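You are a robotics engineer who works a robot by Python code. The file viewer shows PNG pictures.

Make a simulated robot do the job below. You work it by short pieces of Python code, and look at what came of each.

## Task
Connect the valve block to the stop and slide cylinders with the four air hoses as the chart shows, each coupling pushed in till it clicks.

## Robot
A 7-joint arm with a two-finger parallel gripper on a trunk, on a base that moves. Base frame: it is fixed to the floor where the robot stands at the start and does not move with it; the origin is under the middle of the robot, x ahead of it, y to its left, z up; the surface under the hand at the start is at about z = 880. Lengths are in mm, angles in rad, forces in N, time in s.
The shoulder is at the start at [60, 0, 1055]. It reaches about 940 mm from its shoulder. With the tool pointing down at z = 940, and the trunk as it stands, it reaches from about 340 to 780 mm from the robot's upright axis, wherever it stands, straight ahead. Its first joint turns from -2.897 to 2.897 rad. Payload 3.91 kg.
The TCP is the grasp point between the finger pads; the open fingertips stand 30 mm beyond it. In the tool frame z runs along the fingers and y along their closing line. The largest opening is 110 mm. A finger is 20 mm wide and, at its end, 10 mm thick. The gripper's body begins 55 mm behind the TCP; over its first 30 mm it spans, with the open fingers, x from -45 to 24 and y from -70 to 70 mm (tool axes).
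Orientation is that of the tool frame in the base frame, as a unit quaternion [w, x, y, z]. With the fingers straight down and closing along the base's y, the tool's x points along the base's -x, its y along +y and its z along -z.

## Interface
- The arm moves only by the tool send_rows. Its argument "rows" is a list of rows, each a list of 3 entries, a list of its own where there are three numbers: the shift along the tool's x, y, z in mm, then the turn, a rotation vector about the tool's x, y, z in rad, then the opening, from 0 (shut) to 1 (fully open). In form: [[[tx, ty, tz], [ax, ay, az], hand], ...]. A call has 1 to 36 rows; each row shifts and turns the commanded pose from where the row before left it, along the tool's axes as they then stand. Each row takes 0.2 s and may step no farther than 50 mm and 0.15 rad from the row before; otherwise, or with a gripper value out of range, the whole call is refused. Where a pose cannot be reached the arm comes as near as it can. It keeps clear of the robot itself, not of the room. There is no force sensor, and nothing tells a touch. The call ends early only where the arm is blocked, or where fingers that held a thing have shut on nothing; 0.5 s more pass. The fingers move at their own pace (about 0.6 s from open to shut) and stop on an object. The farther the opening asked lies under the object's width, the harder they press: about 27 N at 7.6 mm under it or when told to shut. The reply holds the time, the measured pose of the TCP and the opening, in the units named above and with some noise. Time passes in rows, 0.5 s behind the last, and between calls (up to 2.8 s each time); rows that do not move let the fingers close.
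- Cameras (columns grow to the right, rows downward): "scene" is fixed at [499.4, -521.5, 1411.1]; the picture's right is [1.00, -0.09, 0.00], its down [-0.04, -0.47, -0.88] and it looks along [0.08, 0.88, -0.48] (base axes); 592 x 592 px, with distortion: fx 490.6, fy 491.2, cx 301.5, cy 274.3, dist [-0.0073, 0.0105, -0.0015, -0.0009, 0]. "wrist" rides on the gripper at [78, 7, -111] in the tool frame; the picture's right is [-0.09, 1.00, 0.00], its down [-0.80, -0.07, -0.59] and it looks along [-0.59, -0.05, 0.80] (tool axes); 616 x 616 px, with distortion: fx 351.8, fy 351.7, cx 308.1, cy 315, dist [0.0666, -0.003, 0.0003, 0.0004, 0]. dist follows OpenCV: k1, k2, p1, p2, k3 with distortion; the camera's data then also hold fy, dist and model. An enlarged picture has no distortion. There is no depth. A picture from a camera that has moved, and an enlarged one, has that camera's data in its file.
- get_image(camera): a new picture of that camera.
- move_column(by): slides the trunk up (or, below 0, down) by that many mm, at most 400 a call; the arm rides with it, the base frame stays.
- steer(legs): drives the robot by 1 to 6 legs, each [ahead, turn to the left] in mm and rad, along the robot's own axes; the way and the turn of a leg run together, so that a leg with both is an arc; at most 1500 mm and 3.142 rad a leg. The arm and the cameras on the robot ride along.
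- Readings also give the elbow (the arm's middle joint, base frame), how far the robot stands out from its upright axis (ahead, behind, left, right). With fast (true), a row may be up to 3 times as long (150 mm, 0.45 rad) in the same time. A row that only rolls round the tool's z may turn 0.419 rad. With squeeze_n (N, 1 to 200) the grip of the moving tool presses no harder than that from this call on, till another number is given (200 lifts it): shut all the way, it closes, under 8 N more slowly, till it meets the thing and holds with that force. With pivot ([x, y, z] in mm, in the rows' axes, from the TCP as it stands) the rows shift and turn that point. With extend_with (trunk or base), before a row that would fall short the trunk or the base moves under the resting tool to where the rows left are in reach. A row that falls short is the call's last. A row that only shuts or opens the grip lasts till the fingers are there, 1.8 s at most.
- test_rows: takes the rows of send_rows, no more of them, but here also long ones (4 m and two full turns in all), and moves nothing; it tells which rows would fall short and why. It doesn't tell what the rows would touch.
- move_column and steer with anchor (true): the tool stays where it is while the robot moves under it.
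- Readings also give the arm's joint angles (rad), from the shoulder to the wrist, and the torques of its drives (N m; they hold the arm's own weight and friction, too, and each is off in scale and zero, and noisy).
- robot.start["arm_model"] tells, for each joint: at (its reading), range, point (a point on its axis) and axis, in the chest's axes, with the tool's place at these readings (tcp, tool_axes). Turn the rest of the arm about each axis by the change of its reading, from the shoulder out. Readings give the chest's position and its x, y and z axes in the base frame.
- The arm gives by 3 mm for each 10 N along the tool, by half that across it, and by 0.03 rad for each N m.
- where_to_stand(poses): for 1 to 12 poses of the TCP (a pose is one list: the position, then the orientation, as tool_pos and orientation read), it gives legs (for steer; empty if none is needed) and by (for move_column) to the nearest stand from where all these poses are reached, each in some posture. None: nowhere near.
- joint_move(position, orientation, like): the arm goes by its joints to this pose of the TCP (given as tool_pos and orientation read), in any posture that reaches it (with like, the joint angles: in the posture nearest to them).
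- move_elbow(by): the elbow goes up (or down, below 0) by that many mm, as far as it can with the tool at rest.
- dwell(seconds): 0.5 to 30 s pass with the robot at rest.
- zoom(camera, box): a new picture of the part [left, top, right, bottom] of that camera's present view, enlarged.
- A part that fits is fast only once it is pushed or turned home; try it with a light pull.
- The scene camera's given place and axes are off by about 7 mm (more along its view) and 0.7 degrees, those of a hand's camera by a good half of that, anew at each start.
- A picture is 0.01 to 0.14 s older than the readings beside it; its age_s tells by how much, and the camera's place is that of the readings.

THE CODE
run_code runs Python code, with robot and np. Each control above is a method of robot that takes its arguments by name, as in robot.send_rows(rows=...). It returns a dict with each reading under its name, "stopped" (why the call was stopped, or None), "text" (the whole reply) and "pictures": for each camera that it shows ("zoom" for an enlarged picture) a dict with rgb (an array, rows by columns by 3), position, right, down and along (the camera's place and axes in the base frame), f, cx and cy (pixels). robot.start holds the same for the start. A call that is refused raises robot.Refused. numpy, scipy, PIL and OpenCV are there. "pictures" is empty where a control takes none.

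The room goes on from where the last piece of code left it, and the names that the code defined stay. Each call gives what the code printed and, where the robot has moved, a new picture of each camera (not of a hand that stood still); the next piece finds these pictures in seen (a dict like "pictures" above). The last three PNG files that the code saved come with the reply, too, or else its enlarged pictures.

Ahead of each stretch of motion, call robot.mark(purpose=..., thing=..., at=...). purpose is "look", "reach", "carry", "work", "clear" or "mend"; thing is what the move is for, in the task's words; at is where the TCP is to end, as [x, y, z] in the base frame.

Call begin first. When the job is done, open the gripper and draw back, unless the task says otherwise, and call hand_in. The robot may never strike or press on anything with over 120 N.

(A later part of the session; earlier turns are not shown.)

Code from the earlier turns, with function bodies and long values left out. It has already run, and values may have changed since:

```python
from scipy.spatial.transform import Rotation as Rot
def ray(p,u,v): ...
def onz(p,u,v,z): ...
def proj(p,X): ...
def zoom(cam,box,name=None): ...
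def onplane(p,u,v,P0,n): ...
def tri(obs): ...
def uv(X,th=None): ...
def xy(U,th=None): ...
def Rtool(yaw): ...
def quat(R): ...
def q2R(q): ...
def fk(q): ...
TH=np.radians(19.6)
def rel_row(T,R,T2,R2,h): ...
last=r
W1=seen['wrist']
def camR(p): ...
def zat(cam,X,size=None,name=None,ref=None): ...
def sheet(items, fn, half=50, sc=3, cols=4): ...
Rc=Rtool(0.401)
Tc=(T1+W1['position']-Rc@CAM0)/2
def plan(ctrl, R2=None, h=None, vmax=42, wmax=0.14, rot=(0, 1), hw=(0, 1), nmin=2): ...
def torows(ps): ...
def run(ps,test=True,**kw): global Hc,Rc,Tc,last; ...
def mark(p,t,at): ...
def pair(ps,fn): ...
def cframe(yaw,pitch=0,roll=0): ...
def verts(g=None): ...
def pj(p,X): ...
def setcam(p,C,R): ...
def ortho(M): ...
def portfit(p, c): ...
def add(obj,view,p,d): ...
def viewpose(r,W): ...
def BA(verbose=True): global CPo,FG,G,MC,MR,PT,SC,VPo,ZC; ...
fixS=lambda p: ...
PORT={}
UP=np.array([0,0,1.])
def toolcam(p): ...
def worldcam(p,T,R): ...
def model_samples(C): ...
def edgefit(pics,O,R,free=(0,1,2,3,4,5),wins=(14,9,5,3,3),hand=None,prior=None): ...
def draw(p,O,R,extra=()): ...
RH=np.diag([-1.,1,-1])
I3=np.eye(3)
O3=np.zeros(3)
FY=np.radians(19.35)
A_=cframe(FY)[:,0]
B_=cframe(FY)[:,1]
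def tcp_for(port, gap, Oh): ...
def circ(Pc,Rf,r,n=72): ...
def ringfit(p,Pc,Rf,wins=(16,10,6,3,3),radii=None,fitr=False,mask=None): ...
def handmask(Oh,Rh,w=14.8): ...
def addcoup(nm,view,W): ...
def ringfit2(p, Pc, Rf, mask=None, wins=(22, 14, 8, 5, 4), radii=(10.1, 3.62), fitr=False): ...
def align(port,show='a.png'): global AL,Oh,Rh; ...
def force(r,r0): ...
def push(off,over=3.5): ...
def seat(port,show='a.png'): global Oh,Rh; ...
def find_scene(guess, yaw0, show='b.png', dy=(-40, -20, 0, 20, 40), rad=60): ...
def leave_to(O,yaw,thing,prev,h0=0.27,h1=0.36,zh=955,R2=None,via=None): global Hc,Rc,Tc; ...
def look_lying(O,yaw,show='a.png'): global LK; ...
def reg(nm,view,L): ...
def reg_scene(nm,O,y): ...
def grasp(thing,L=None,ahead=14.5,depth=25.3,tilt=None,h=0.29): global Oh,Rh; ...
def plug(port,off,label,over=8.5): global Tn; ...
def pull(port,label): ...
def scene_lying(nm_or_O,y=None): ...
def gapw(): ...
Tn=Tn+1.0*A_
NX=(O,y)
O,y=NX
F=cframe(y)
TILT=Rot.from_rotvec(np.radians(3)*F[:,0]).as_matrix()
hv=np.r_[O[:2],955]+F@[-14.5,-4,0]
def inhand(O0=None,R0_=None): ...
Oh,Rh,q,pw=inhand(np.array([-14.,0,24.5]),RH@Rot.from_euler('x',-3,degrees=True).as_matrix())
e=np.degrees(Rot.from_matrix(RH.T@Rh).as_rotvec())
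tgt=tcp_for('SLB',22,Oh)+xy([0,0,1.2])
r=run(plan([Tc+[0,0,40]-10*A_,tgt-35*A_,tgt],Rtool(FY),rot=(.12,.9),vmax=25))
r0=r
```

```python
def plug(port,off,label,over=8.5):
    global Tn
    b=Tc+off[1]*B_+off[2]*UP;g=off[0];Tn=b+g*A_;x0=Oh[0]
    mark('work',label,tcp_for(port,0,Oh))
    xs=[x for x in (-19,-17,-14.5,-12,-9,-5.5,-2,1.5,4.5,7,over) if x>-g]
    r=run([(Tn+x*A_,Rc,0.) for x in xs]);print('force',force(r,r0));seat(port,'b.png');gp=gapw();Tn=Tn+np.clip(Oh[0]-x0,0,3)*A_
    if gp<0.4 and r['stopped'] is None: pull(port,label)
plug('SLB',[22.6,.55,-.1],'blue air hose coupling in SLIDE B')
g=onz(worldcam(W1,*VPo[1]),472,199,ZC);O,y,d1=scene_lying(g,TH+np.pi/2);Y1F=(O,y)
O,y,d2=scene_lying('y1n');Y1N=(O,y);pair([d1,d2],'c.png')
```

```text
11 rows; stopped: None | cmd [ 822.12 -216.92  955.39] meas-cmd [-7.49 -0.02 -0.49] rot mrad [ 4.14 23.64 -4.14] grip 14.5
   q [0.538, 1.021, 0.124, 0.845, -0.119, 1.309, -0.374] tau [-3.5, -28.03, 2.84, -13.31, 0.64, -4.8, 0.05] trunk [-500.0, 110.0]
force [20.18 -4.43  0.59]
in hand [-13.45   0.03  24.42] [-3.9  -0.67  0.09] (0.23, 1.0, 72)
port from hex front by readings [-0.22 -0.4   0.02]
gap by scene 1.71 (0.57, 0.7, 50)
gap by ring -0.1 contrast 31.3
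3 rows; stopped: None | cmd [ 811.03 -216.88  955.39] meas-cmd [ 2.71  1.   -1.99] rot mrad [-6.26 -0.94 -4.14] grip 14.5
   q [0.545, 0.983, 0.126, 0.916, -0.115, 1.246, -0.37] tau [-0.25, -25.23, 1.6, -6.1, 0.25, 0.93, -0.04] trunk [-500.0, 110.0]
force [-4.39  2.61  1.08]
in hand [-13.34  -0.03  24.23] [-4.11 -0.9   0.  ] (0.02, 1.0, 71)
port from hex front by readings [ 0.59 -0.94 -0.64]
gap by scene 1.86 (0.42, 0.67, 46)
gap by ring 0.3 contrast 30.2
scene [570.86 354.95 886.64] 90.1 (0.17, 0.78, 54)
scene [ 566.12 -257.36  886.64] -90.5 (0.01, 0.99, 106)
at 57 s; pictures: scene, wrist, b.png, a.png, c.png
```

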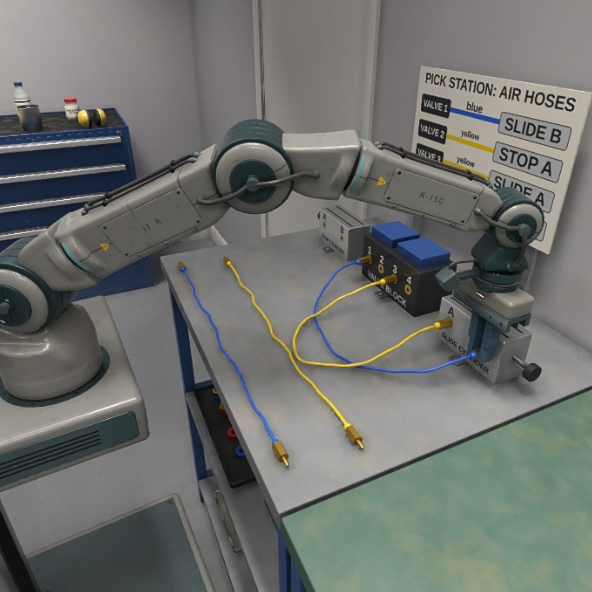

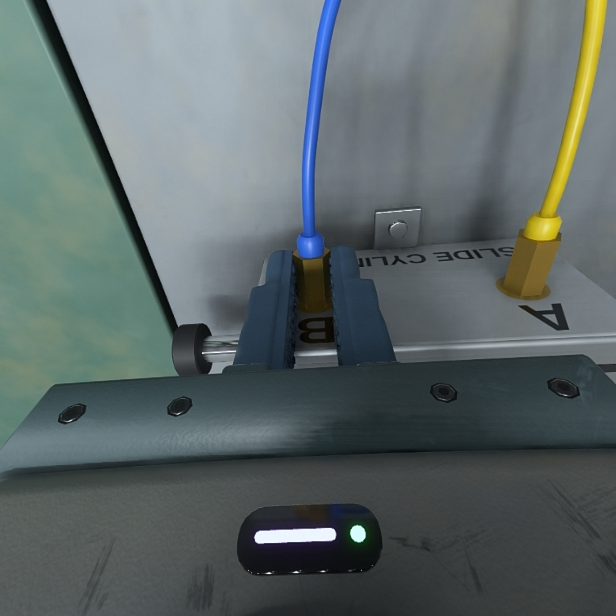

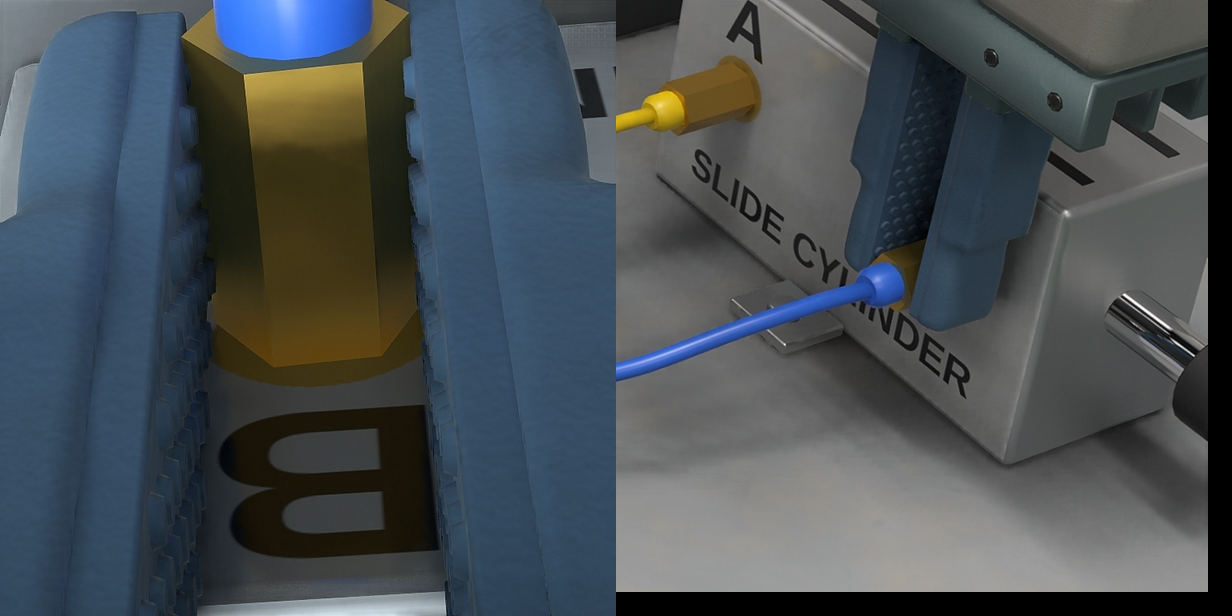

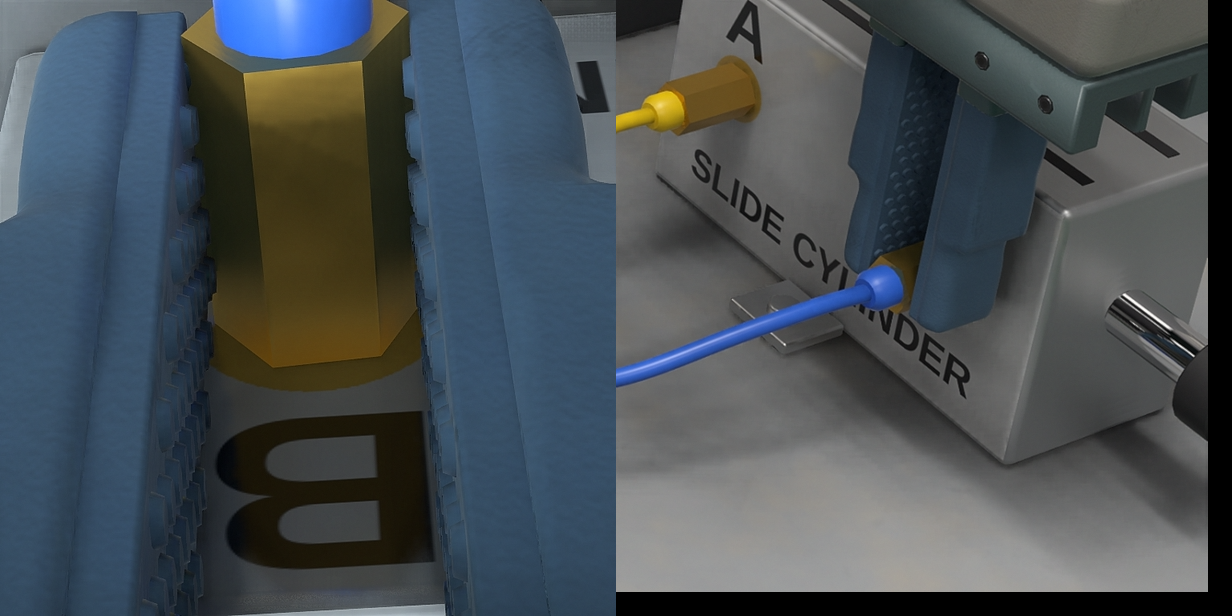

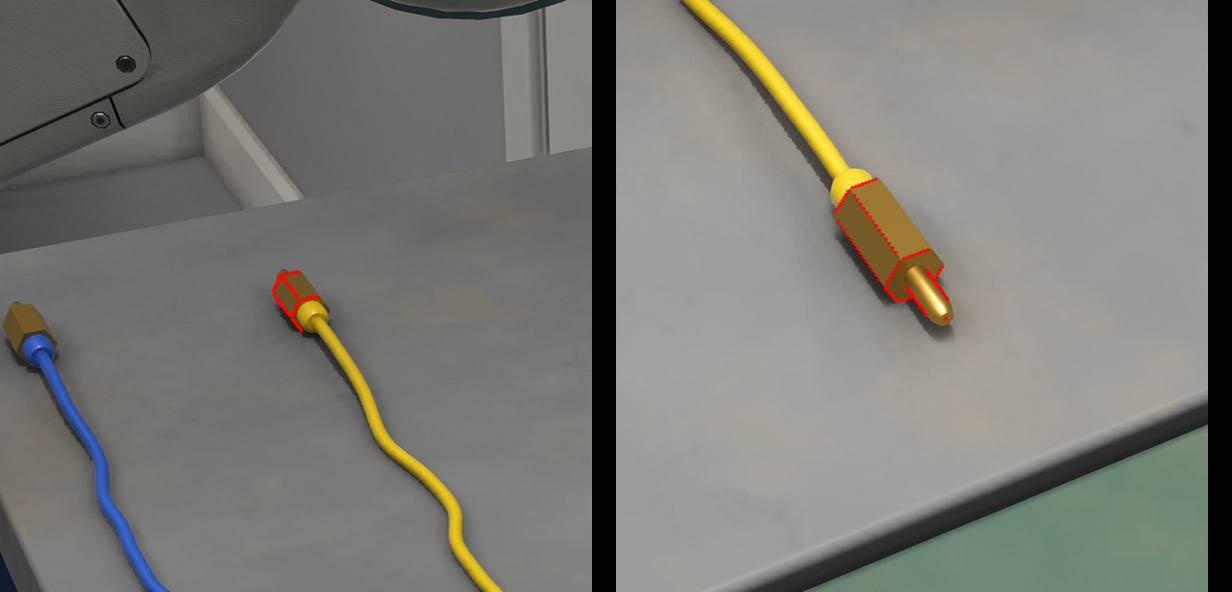

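```python
W=seen['wrist'];T,R=viewpose(last,W);p=fixS(zat('scene',PORT['SLB']-20*A_));Ow=PORT['SLB']-.2*A_
O2,R2,q=edgefit([p],Ow,R@Rh,free=(0,),wins=(3,2,2),hand=(Ow-R@Oh,R,15.5));gp=(PORT['SLB']-O2)@A_;print('gap by scene',gp,q)
assert gp<0.7
r=leave_to(*Y1F,'second yellow air hose, left coupling','coupling in SLIDE B',h1=0.32)
L=look_lying(*Y1F)
```

```text
gap by scene 0.5382145605264913 (0.25, 0.74, 35)
3 rows; stopped: None | cmd [ 803.03 -216.84  983.39] meas-cmd [ 0.91 -0.32 -1.69] rot mrad [-3.94  0.69  4.09] grip 29.6
   q [0.557, 0.925, 0.127, 0.949, -0.112, 1.271, -0.387] tau [-0.38, -24.97, 1.02, -7.4, -0.03, 0.15, 0.01] trunk [-500.0, 110.0]
17 rows; stopped: None | cmd [570.89 340.45 955.  ] meas-cmd [-0.2   0.36 -3.7 ] rot mrad [-3.27 -2.31  0.81] grip 35.7
   q [-0.084, 0.503, 0.607, 1.946, -0.393, 0.81, -0.606] tau [-0.31, -16.12, 2.9, -5.53, -0.05, -0.06, 0.02] trunk [-500.0, 110.0]
hex front [571.07 353.86 887.03] yaw,pitch,roll [89.51  0.19 -0.07] (0.23, 0.95, 126) | tool-cmd [-0.17  0.37 -2.82] in tool [-13.16  -0.26  65.13]
at 62 s; pictures: scene, wrist, a.png
```

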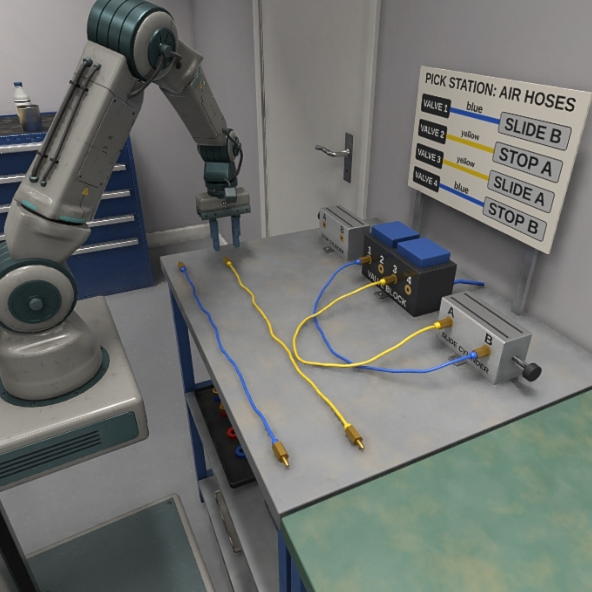

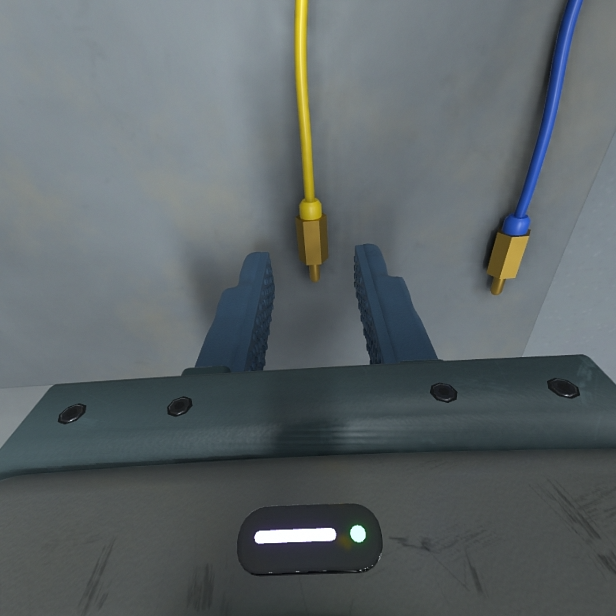

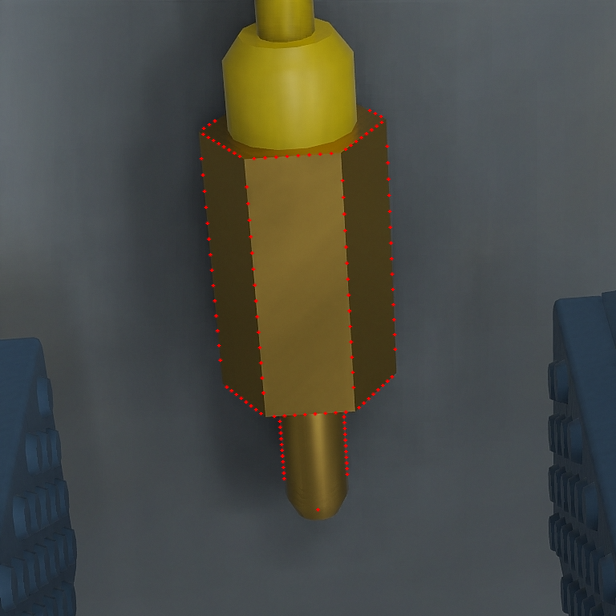

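```python
Lk=LK;g=onz(worldcam(seen['wrist'],Lk['T'],Lk['Rt']),501,276,ZC);Lb=look_lying(g,TH+np.pi/2,None);B1F=(np.r_[Lb['O'][:2],ZC],Lb['yaw']);LK=Lk
r=grasp('second yellow air hose, left coupling',ahead=13.8,depth=25.0,h=0.27)
e=np.degrees(Rot.from_matrix(RH.T@Rh).as_rotvec());assert 13<r['gripper_width']<16 and abs(e[1])<1.5 and Oh[0]<-12.5 and Oh[2]<27.5
tgt=tcp_for('STA',22,Oh)+xy([-.5,-.5,1.5])
mark('carry','yellow air hose coupling to STOP A',tcp_for('STA',0,Oh))
r=run(plan([Tc+[0,0,70],tgt-110*A_,tgt],Rtool(FY),rot=(.06,.85),vmax=28));r0=r
align('STA','b.png')
```

```text
hex front [468.17 370.64 887.17] yaw,pitch,roll [89.52  0.25  0.  ] (0.03, 0.91, 110) | tool-cmd [-0.17  0.37 -2.82] in tool [-30.3  102.59  64.74]
5 rows; stopped: None | cmd [571.12 339.69 914.85] meas-cmd [ 0.07  0.73 -1.15] rot mrad [-3.03 -0.41  1.25] grip 14.7
   q [-0.12, 0.569, 0.56, 1.97, -0.443, 0.728, -0.559] tau [-0.32, -16.54, 2.97, -5.34, 0.02, 0.04, 0.0] trunk [-500.0, 110.0]
in hand [-14.11   0.01  26.6 ] [-0.02 -0.21  0.2 ] (0.21, 0.87, 92)
15 rows; stopped: None | cmd [795.95 352.76 957.92] meas-cmd [ 0.6   0.18 -1.92] rot mrad [-1.28  4.28  1.78] grip 14.7
   q [-0.302, 0.925, 0.169, 1.03, -0.145, 1.201, 0.517] tau [-0.03, -25.48, 1.38, -7.04, -0.03, -0.05, -0.03] trunk [-500.0, 110.0]
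in hand [-14.12   0.09  26.65] [ 0.12 -0.27  0.45] (0.21, 0.95, 87)
port from hex front (ahead,left,up): readings [22.59  0.11 -0.47] | ring size [22.13  0.5  -0.12] (1.73, 0.38, 198)
  ray+readings [22.49  0.49 -0.56]
  ray+scene [21.96  0.51  0.09] (0.25, 0.89, 35) px/mm 1.99 miss px [-0.4   0.36]
  coupling axis against the face normal, deg (roll,pitch down,yaw) [ 0.06 -0.09  0.6 ]
at 67 s; pictures: scene, wrist, a.png, b.png
```

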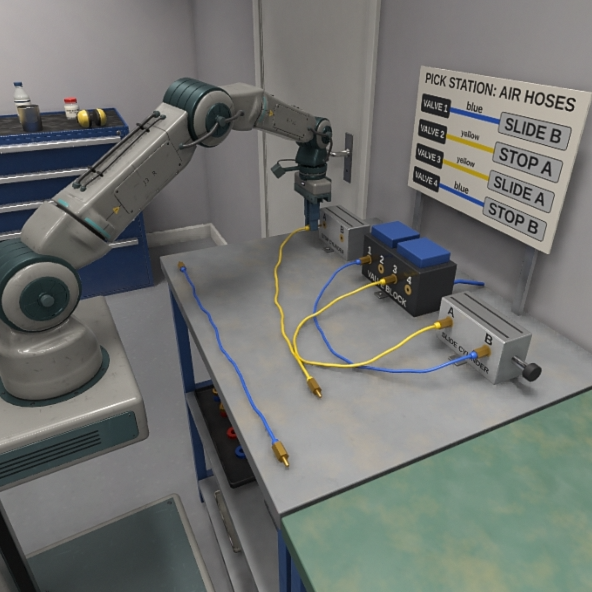

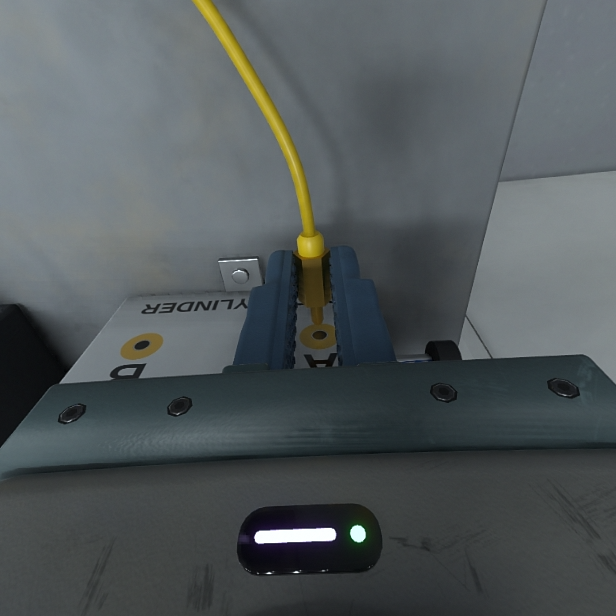

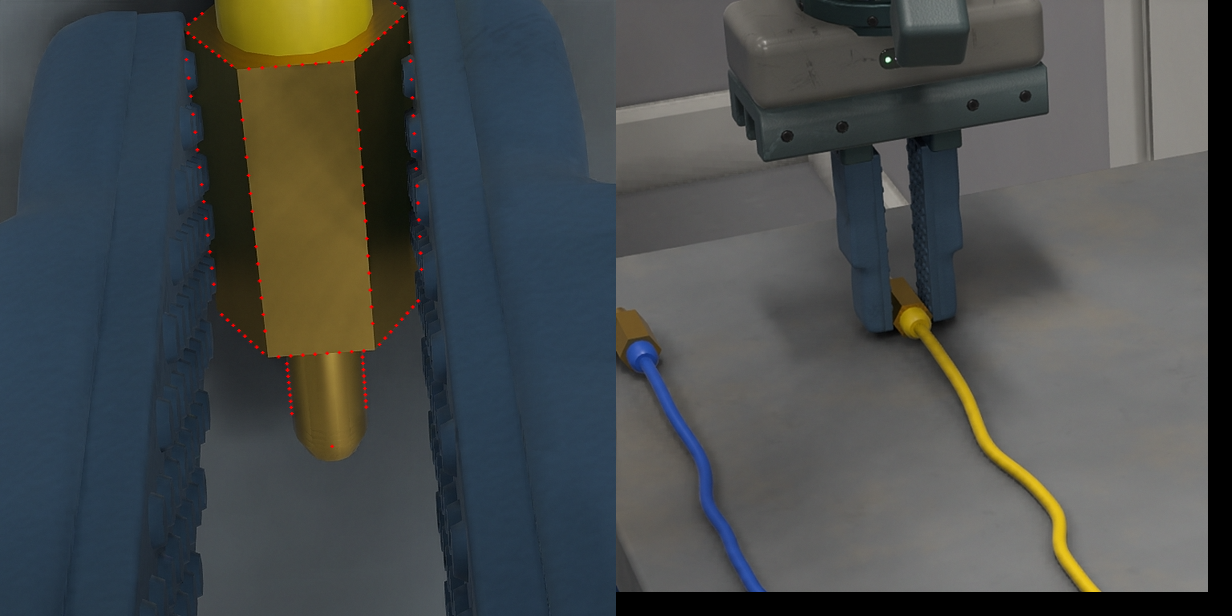

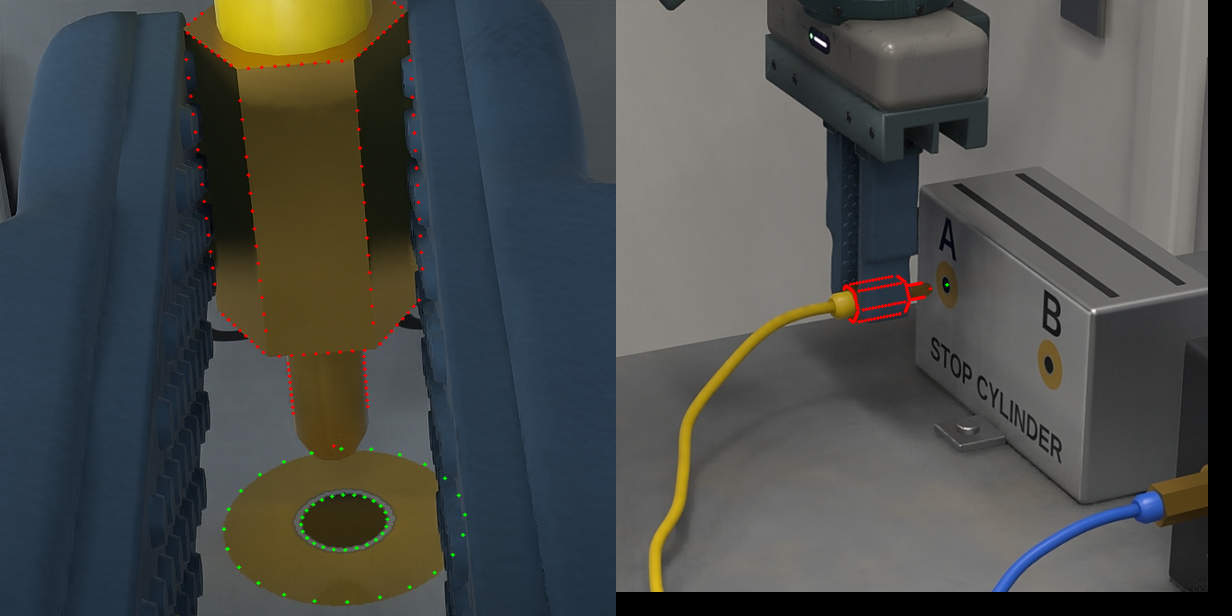

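```python
plug('STA',[22.1,.4,-.1],'yellow air hose coupling in STOP A')
p=fixS(zoom('scene',[260,305,359,404]));pair([p],'c.png')
```

```text
11 rows; stopped: None | cmd [826.55 353.03 957.82] meas-cmd [-7.06 -1.25 -0.12] rot mrad [-8.38 21.78  2.12] grip 14.8
   q [-0.302, 1.033, 0.166, 0.817, -0.143, 1.326, 0.487] tau [1.98, -28.06, -0.57, -12.43, -1.16, -4.65, -0.13] trunk [-500.0, 110.0]
force [18.95  4.8   0.06]
in hand [-14.    -0.1   26.72] [ 0.24 -0.37 -0.22] (0.24, 1.0, 70)
port from hex front by readings [-0.21  1.39 -0.99]
gap by scene 0.56 (0.64, 0.64, 33)
gap by ring -0.15 contrast 25.8
3 rows; stopped: None | cmd [814.97 353.08 957.82] meas-cmd [ 3.59 -0.64 -1.22] rot mrad [-3.   -5.56 -0.19] grip 14.7
   q [-0.302, 0.99, 0.164, 0.901, -0.147, 1.257, 0.497] tau [-2.3, -25.99, 2.26, -6.13, 0.62, 1.58, 0.04] trunk [-500.0, 110.0]
force [-6.58  0.05  2.04]
in hand [-13.89  -0.1   26.52] [ 0.2  -0.79 -0.24] (0.01, 1.0, 70)
port from hex front by readings [ 0.85  1.24 -0.19]
gap by scene 0.83 (0.6, 0.85, 27)
gap by ring 0.4 contrast 30.3
at 70 s; pictures: scene, wrist, b.png, a.png, c.png
```

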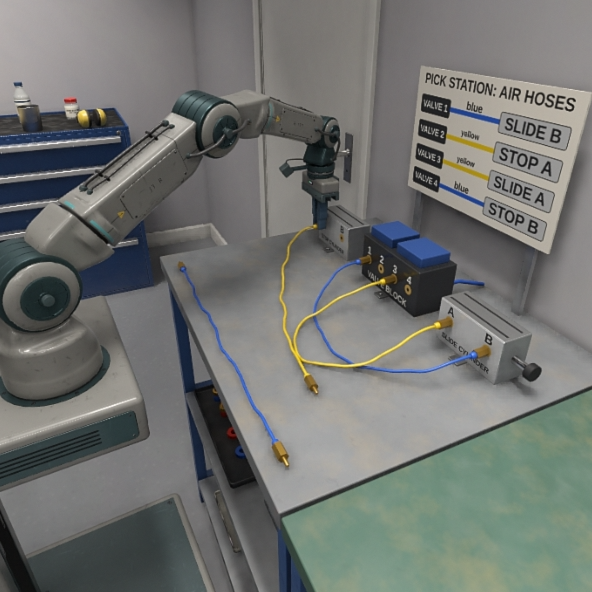

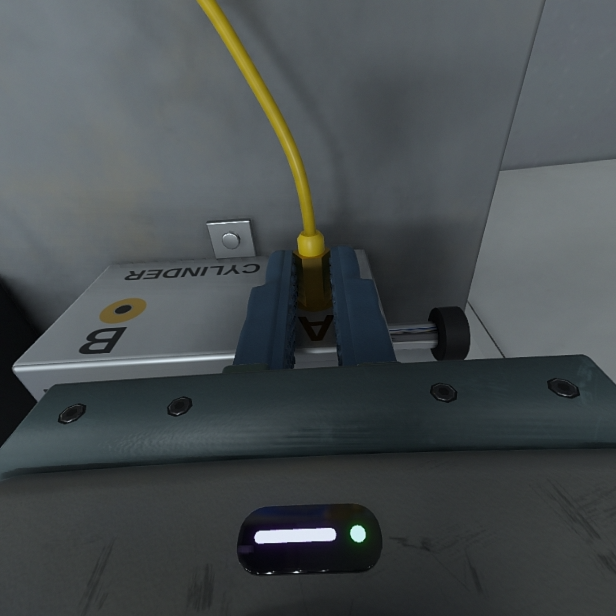

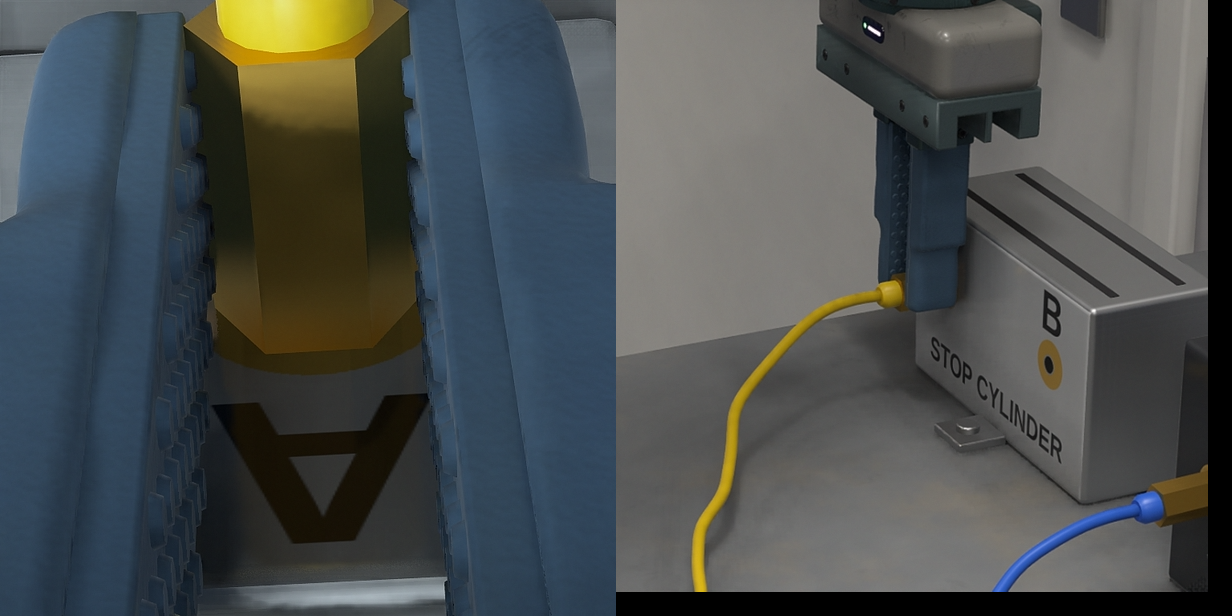

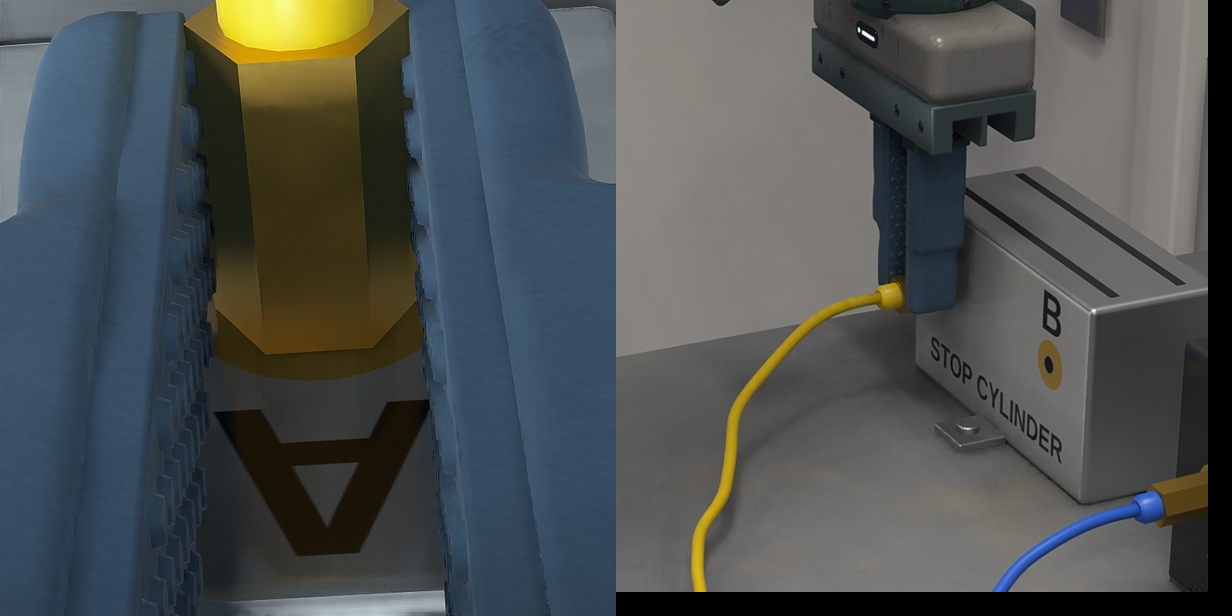

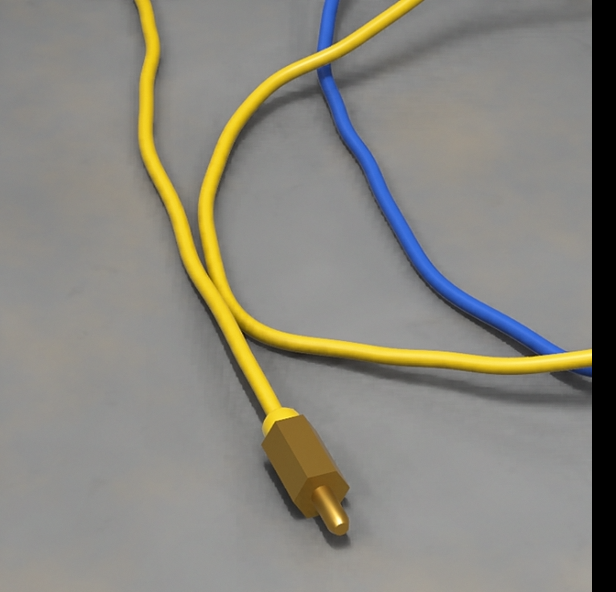

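```python
a=onz(p,321,494,ZC);b=onz(p,341,528,ZC);O,y,dr=scene_lying(a,np.arctan2(*(b-a)[1::-1]));NX=(O,y)
for q in [(260,335),(320,346),(400,353)]: print('loop in coupling axes',cframe(y).T@(onz(p,*q,883)-O))
r=leave_to(O,y,'second yellow air hose, right coupling','coupling in STOP A',h1=0.3)
L=look_lying(O,y)
```

```text
scene [ 559.41 -134.41  886.64] -94.9 (0.02, 0.96, 105)
loop in coupling axes [-71.8    9.84  -3.64]
loop in coupling axes [-61.31  24.09  -3.64]
loop in coupling axes [-50.6   44.19  -3.64]
3 rows; stopped: None | cmd [806.97 353.12 985.82] meas-cmd [ 0.45 -0.96 -2.12] rot mrad [2.31 1.62 3.75] grip 29.6
   q [-0.3, 0.935, 0.168, 0.927, -0.138, 1.288, 0.499] tau [0.14, -25.18, 1.21, -7.89, 0.05, 0.16, -0.03] trunk [-500.0, 110.0]
16 rows; stopped: None | cmd [ 560.66 -119.96  955.  ] meas-cmd [-1.92 -2.36 -2.8 ] rot mrad [-3.84  2.28  0.89] grip 32.8
   q [0.278, 0.342, -0.305, 2.119, 0.152, 0.702, 1.031] tau [-0.45, -13.76, -0.75, -5.63, -0.11, -0.05, -0.01] trunk [-500.0, 110.0]
hex front [ 559.17 -134.3   886.71] yaw,pitch,roll [-94.88   0.1    0.14] (0.03, 0.98, 132) | tool-cmd [-2.3  -1.9  -2.34] in tool [-12.06   2.    65.99]
at 75 s; pictures: scene, wrist, a.png
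```

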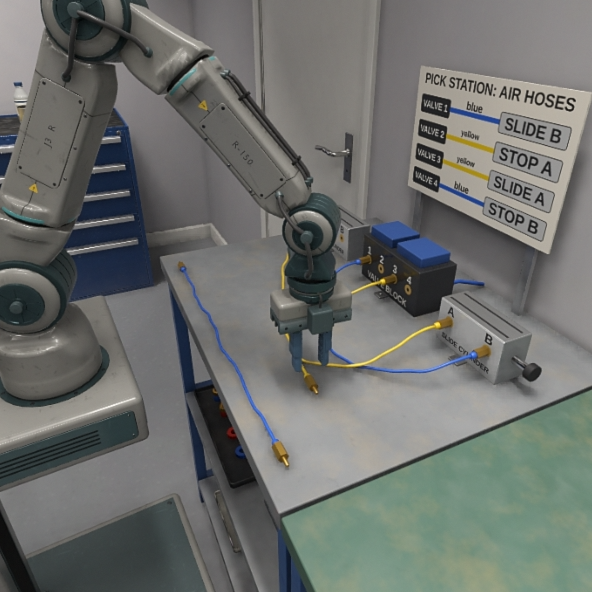

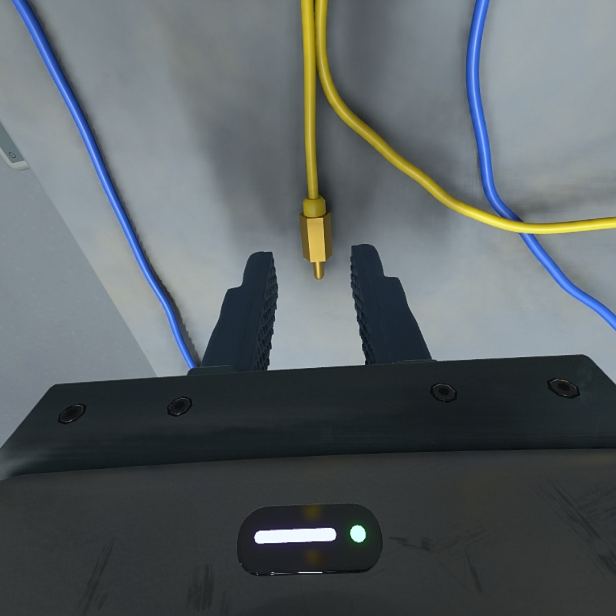

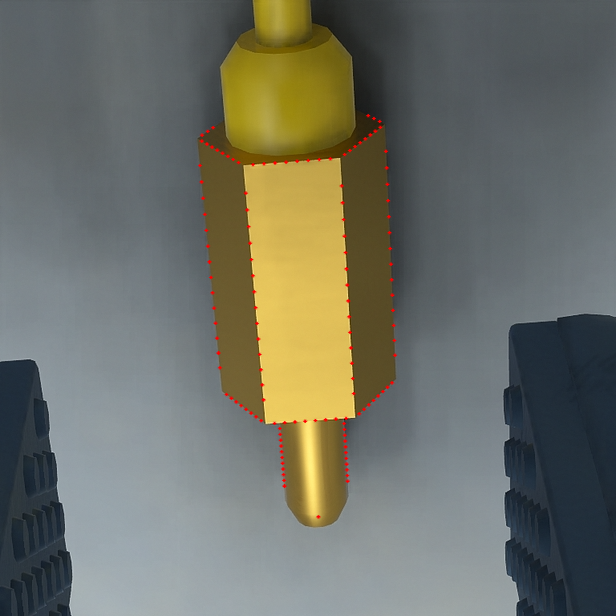

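```python
r=grasp('second yellow air hose, right coupling',ahead=14.2,depth=25.0,h=0.27)
e=np.degrees(Rot.from_matrix(RH.T@Rh).as_rotvec());assert 13<r['gripper_width']<16 and abs(e[1])<1.5 and Oh[0]<-12.5 and Oh[2]<27.5
tgt=tcp_for('V2',22,Oh)+xy([-.3,0.3,1.4])
mark('carry','yellow air hose coupling to VALVE 2',tcp_for('V2',0,Oh))
ps=plan([Tc+xy([10,20,120]),xy([680,60,1030]),tgt-65*A_+[0,0,8],tgt],Rtool(FY),rot=(.1,.8),vmax=34)
for T,R,h in ps: print(uv(T),end=' ')
r=run(ps);r0=r
align('V2','b.png')
```

```text
5 rows; stopped: None | cmd [ 562.67 -118.25  914.05] meas-cmd [-0.26 -0.92 -0.15] rot mrad [-0.94  2.02  1.78] grip 14.5
   q [0.304, 0.422, -0.274, 2.143, 0.206, 0.599, 0.988] tau [0.09, -14.65, -0.82, -5.14, -0.03, 0.02, -0.02] trunk [-500.0, 110.0]
in hand [-15.48  -0.06  26.79] [ 0.01 -0.03 -0.12] (0.23, 0.98, 94)
[ 564.24 -115.37  926.95] [ 570.08 -105.83  950.09] [577.63 -94.22 966.62] [587.13 -80.18 979.97] [598.05 -64.58 990.15] [609.98 -48.11 997.42] [ 622.65  -31.25 1002.11] [ 635.89  -14.35 1004.53] [ 649.62    2.32 1004.9 ] [ 663.81   18.55 1003.4 ] [ 678.47   34.09 1000.19] [693.66  48.68 995.39] [709.49  61.99 989.14] [726.48  73.8  981.54] [754.35  86.84 968.94] [779.06  91.75 960.47] [792.13  92.26 958.01] 17 rows; stopped: None | cmd [792.13  92.26 958.01] meas-cmd [ 0.4  -0.71 -2.71] rot mrad [-0.34 -1.97 -0.19] grip 14.5
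   q [0.099, 0.726, 0.122, 1.408, -0.096, 1.012, 0.106] tau [-0.08, -22.79, 0.9, -6.54, 0.0, -0.01, 0.04] trunk [-500.0, 110.0]
in hand [-15.37  -0.18  26.69] [-0.12  0.09 -0.58] (0.23, 1.0, 95)
port from hex front (ahead,left,up): readings [22.13  0.31  0.34] | ring size [23.64  0.89 -0.85] (0.9, 0.6, 179)
  ray+readings [22.44  0.92  0.58]
  ray+scene [22.41  0.93  0.62] (0.02, 1.0, 28) px/mm 2.15 miss px [-1.78  1.62]
  coupling axis against the face normal, deg (roll,pitch down,yaw) [-0.09 -0.03 -0.59]
at 81 s; pictures: scene, wrist, a.png, b.png
```

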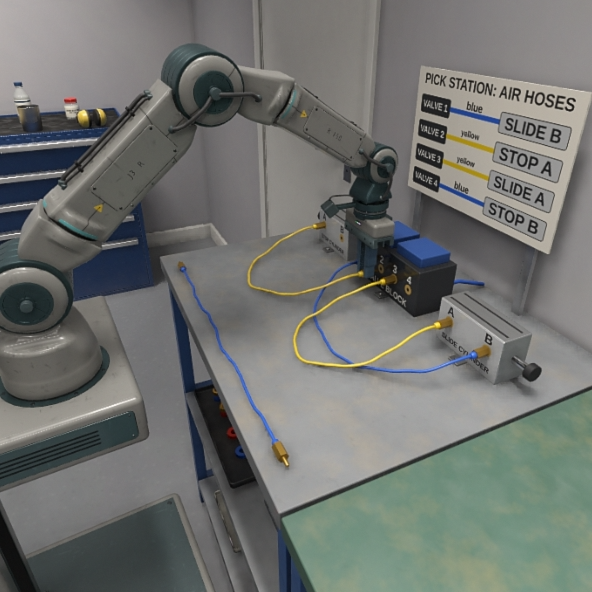

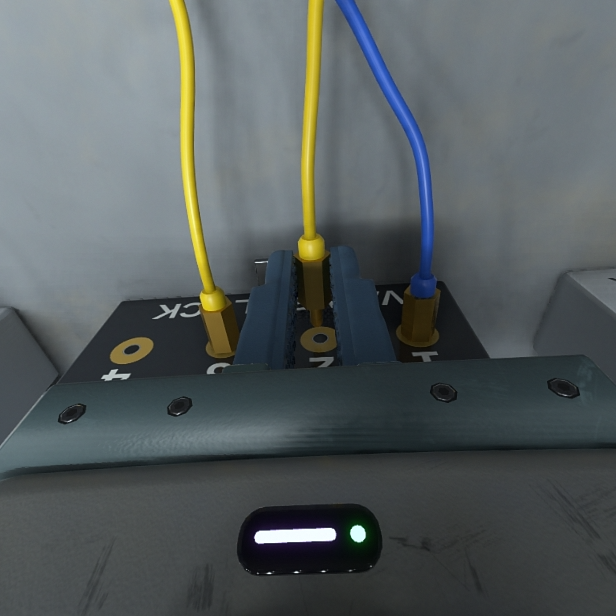

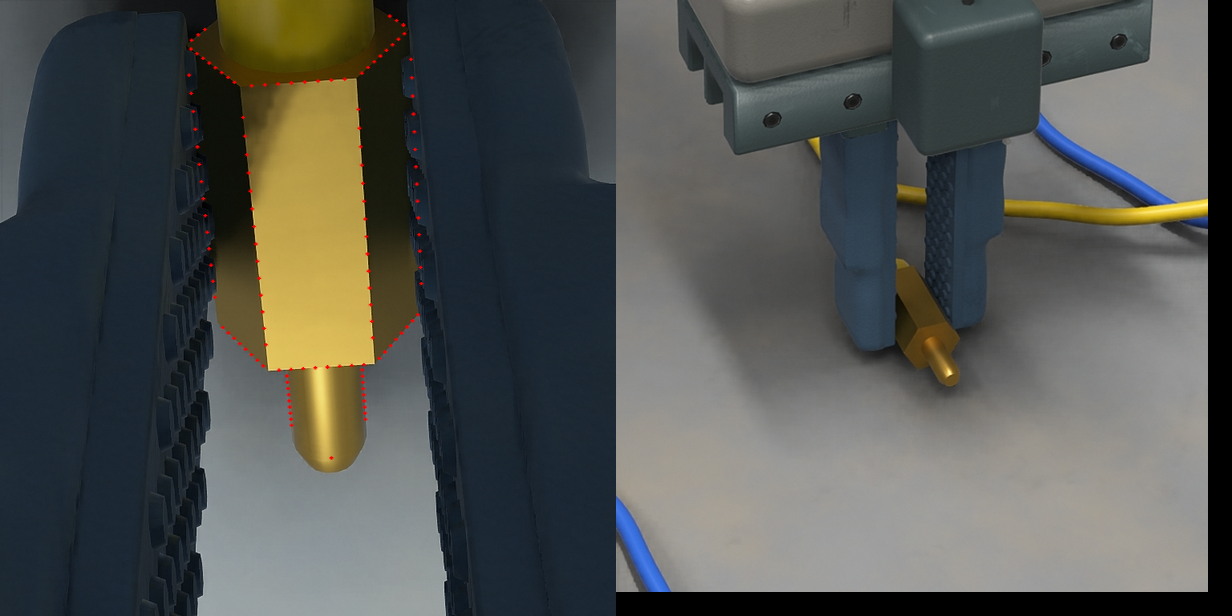

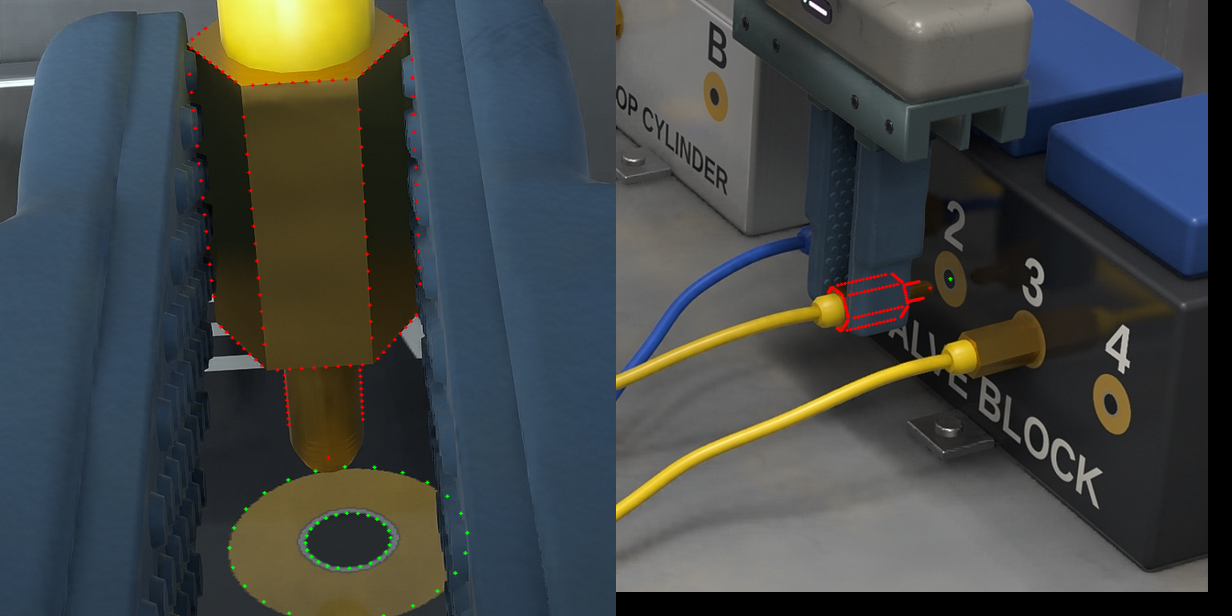

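```python
plug('V2',[22.6,1.0,.4],'yellow air hose coupling in VALVE 2')
O,y,d1=scene_lying(*B1F);B1F=(O,y)
```

```text
11 rows; stopped: None | cmd [823.24  93.12 958.41] meas-cmd [-9.   -1.13 -1.21] rot mrad [-1.18 16.45 -2.16] grip 14.5
   q [0.089, 0.803, 0.119, 1.262, -0.096, 1.101, 0.103] tau [-0.46, -24.49, 1.12, -13.2, -0.14, -3.99, -0.05] trunk [-500.0, 110.0]
force [18.57  1.14 -0.73]
in hand [-15.33  -0.09  27.  ] [-0.51  0.43 -0.19] (0.21, 0.99, 74)
port from hex front by readings [ 0.2  -0.07 -0.67]
gap by scene 0.11 (0.05, 1.0, 22)
gap by ring -0.35 contrast 13.0
3 rows; stopped: None | cmd [811.58  93.17 958.41] meas-cmd [ 4.06 -0.51 -1.61] rot mrad [  0.25 -10.2   -4.14] grip 14.5
   q [0.091, 0.773, 0.117, 1.312, -0.098, 1.049, 0.106] tau [-1.56, -23.68, 1.82, -4.26, 0.37, 2.11, -0.03] trunk [-500.0, 110.0]
force [-9.21  1.72  3.29]
in hand [-15.25  -0.08  26.77] [-0.48  0.3  -0.2 ] (0.01, 0.99, 73)
port from hex front by readings [-0.61 -0.52 -1.05]
gap by scene 0.19 (0.01, 1.0, 23)
gap by ring 0.05 contrast 14.0
scene [467.01 371.49 886.64] 93.9 (0.6, 0.74, 69)
at 84 s; pictures: scene, wrist, b.png, a.png
```

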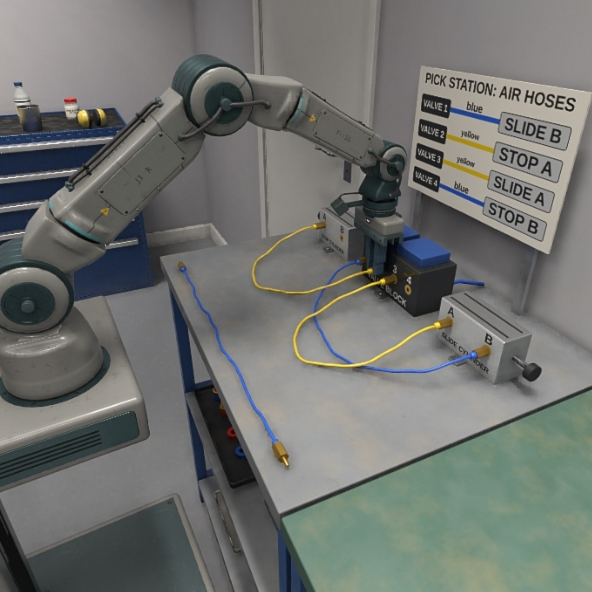

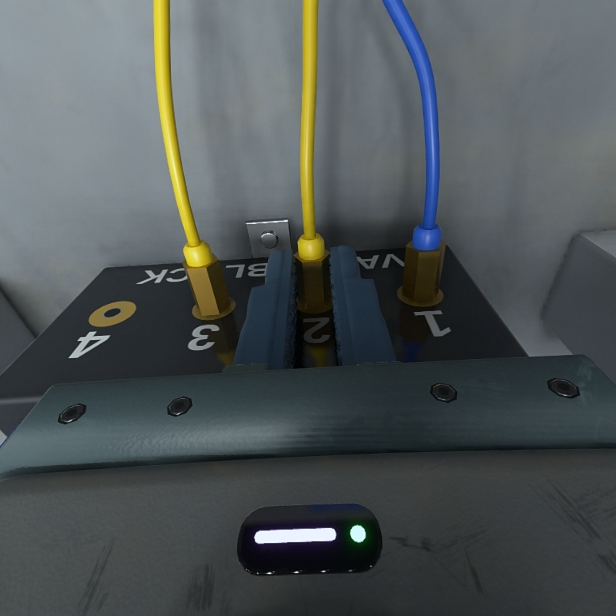

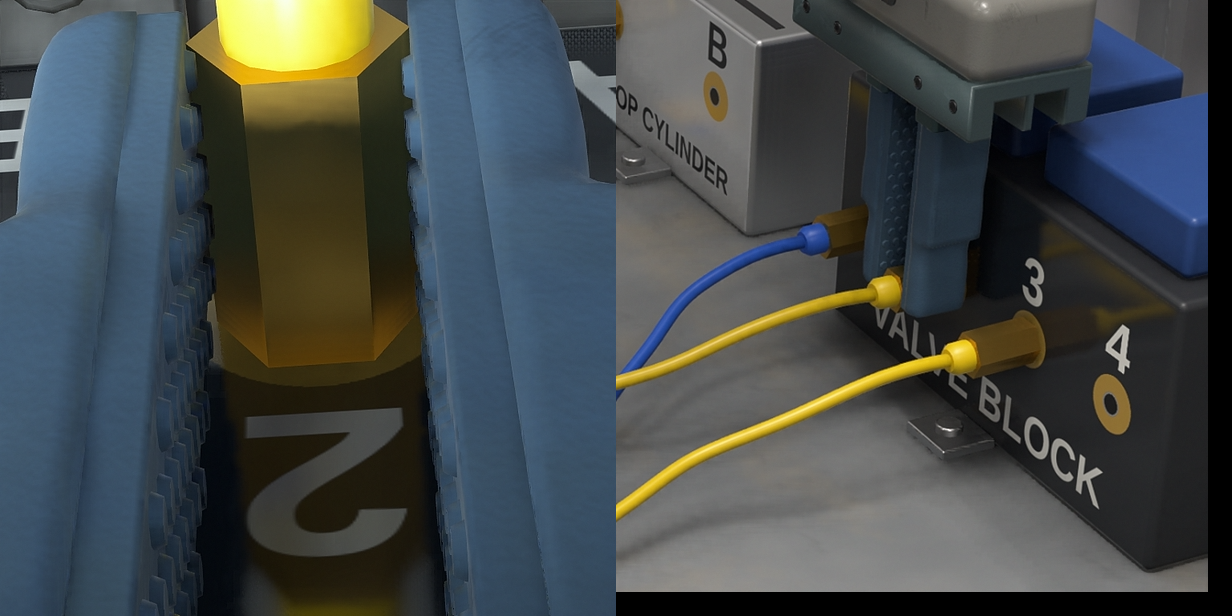

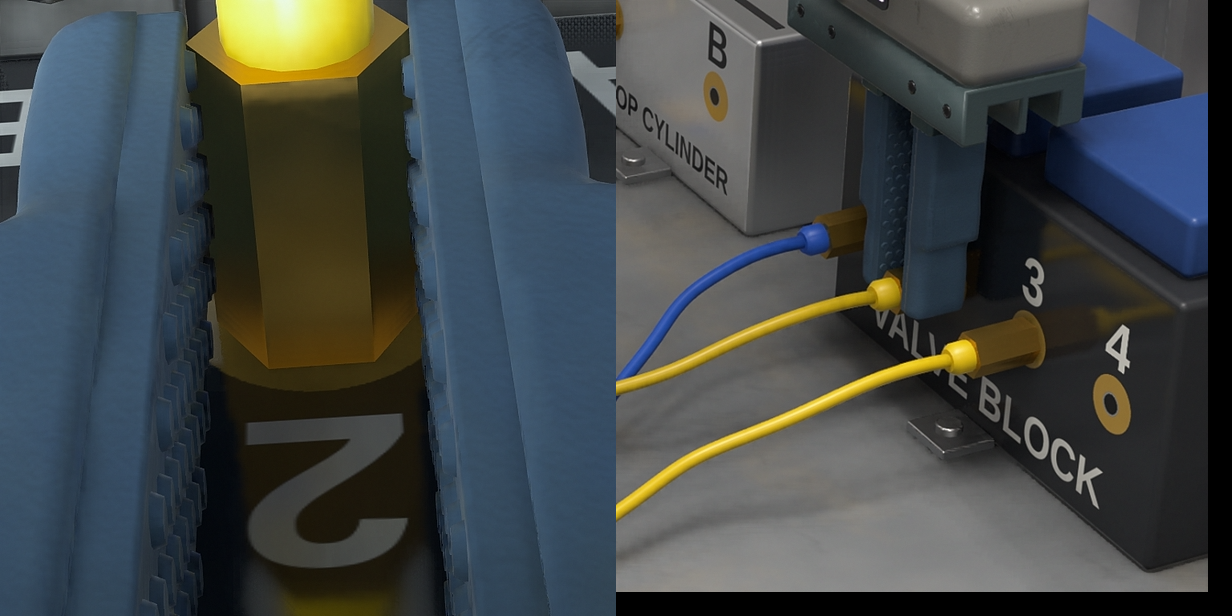

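```python
B1F=(xy([467.8,371.3,ZC]),TH+np.radians(89.5))
r=leave_to(*B1F,'second blue air hose, left coupling','coupling in VALVE 2',h1=0.3)
L=look_lying(*B1F)
```

```text
3 rows; stopped: None | cmd [803.58  93.21 986.41] meas-cmd [-2.05 -0.51 -0.21] rot mrad [ 1.28 -4.29 -4.14] grip 29.7
   q [0.096, 0.717, 0.122, 1.33, -0.087, 1.096, 0.103] tau [0.09, -22.06, 0.95, -7.22, 0.02, 0.13, -0.03] trunk [-500.0, 110.0]
15 rows; stopped: None | cmd [467.67 356.8  955.  ] meas-cmd [ 0.65  0.29 -1.4 ] rot mrad [-5.57  0.99  4.84] grip 32.5
   q [-0.262, 0.342, 0.569, 2.169, -0.288, 0.705, -0.482] tau [0.33, -13.09, 1.96, -4.99, 0.09, -0.05, -0.04] trunk [-500.0, 110.0]
hex front [468.5  371.39 887.94] yaw,pitch,roll [89.41  0.15 -0.02] (0.24, 0.95, 129) | tool-cmd [ 0.12  0.03 -1.01] in tool [-14.83  -0.68  65.98]
at 89 s; pictures: scene, wrist, a.png
```

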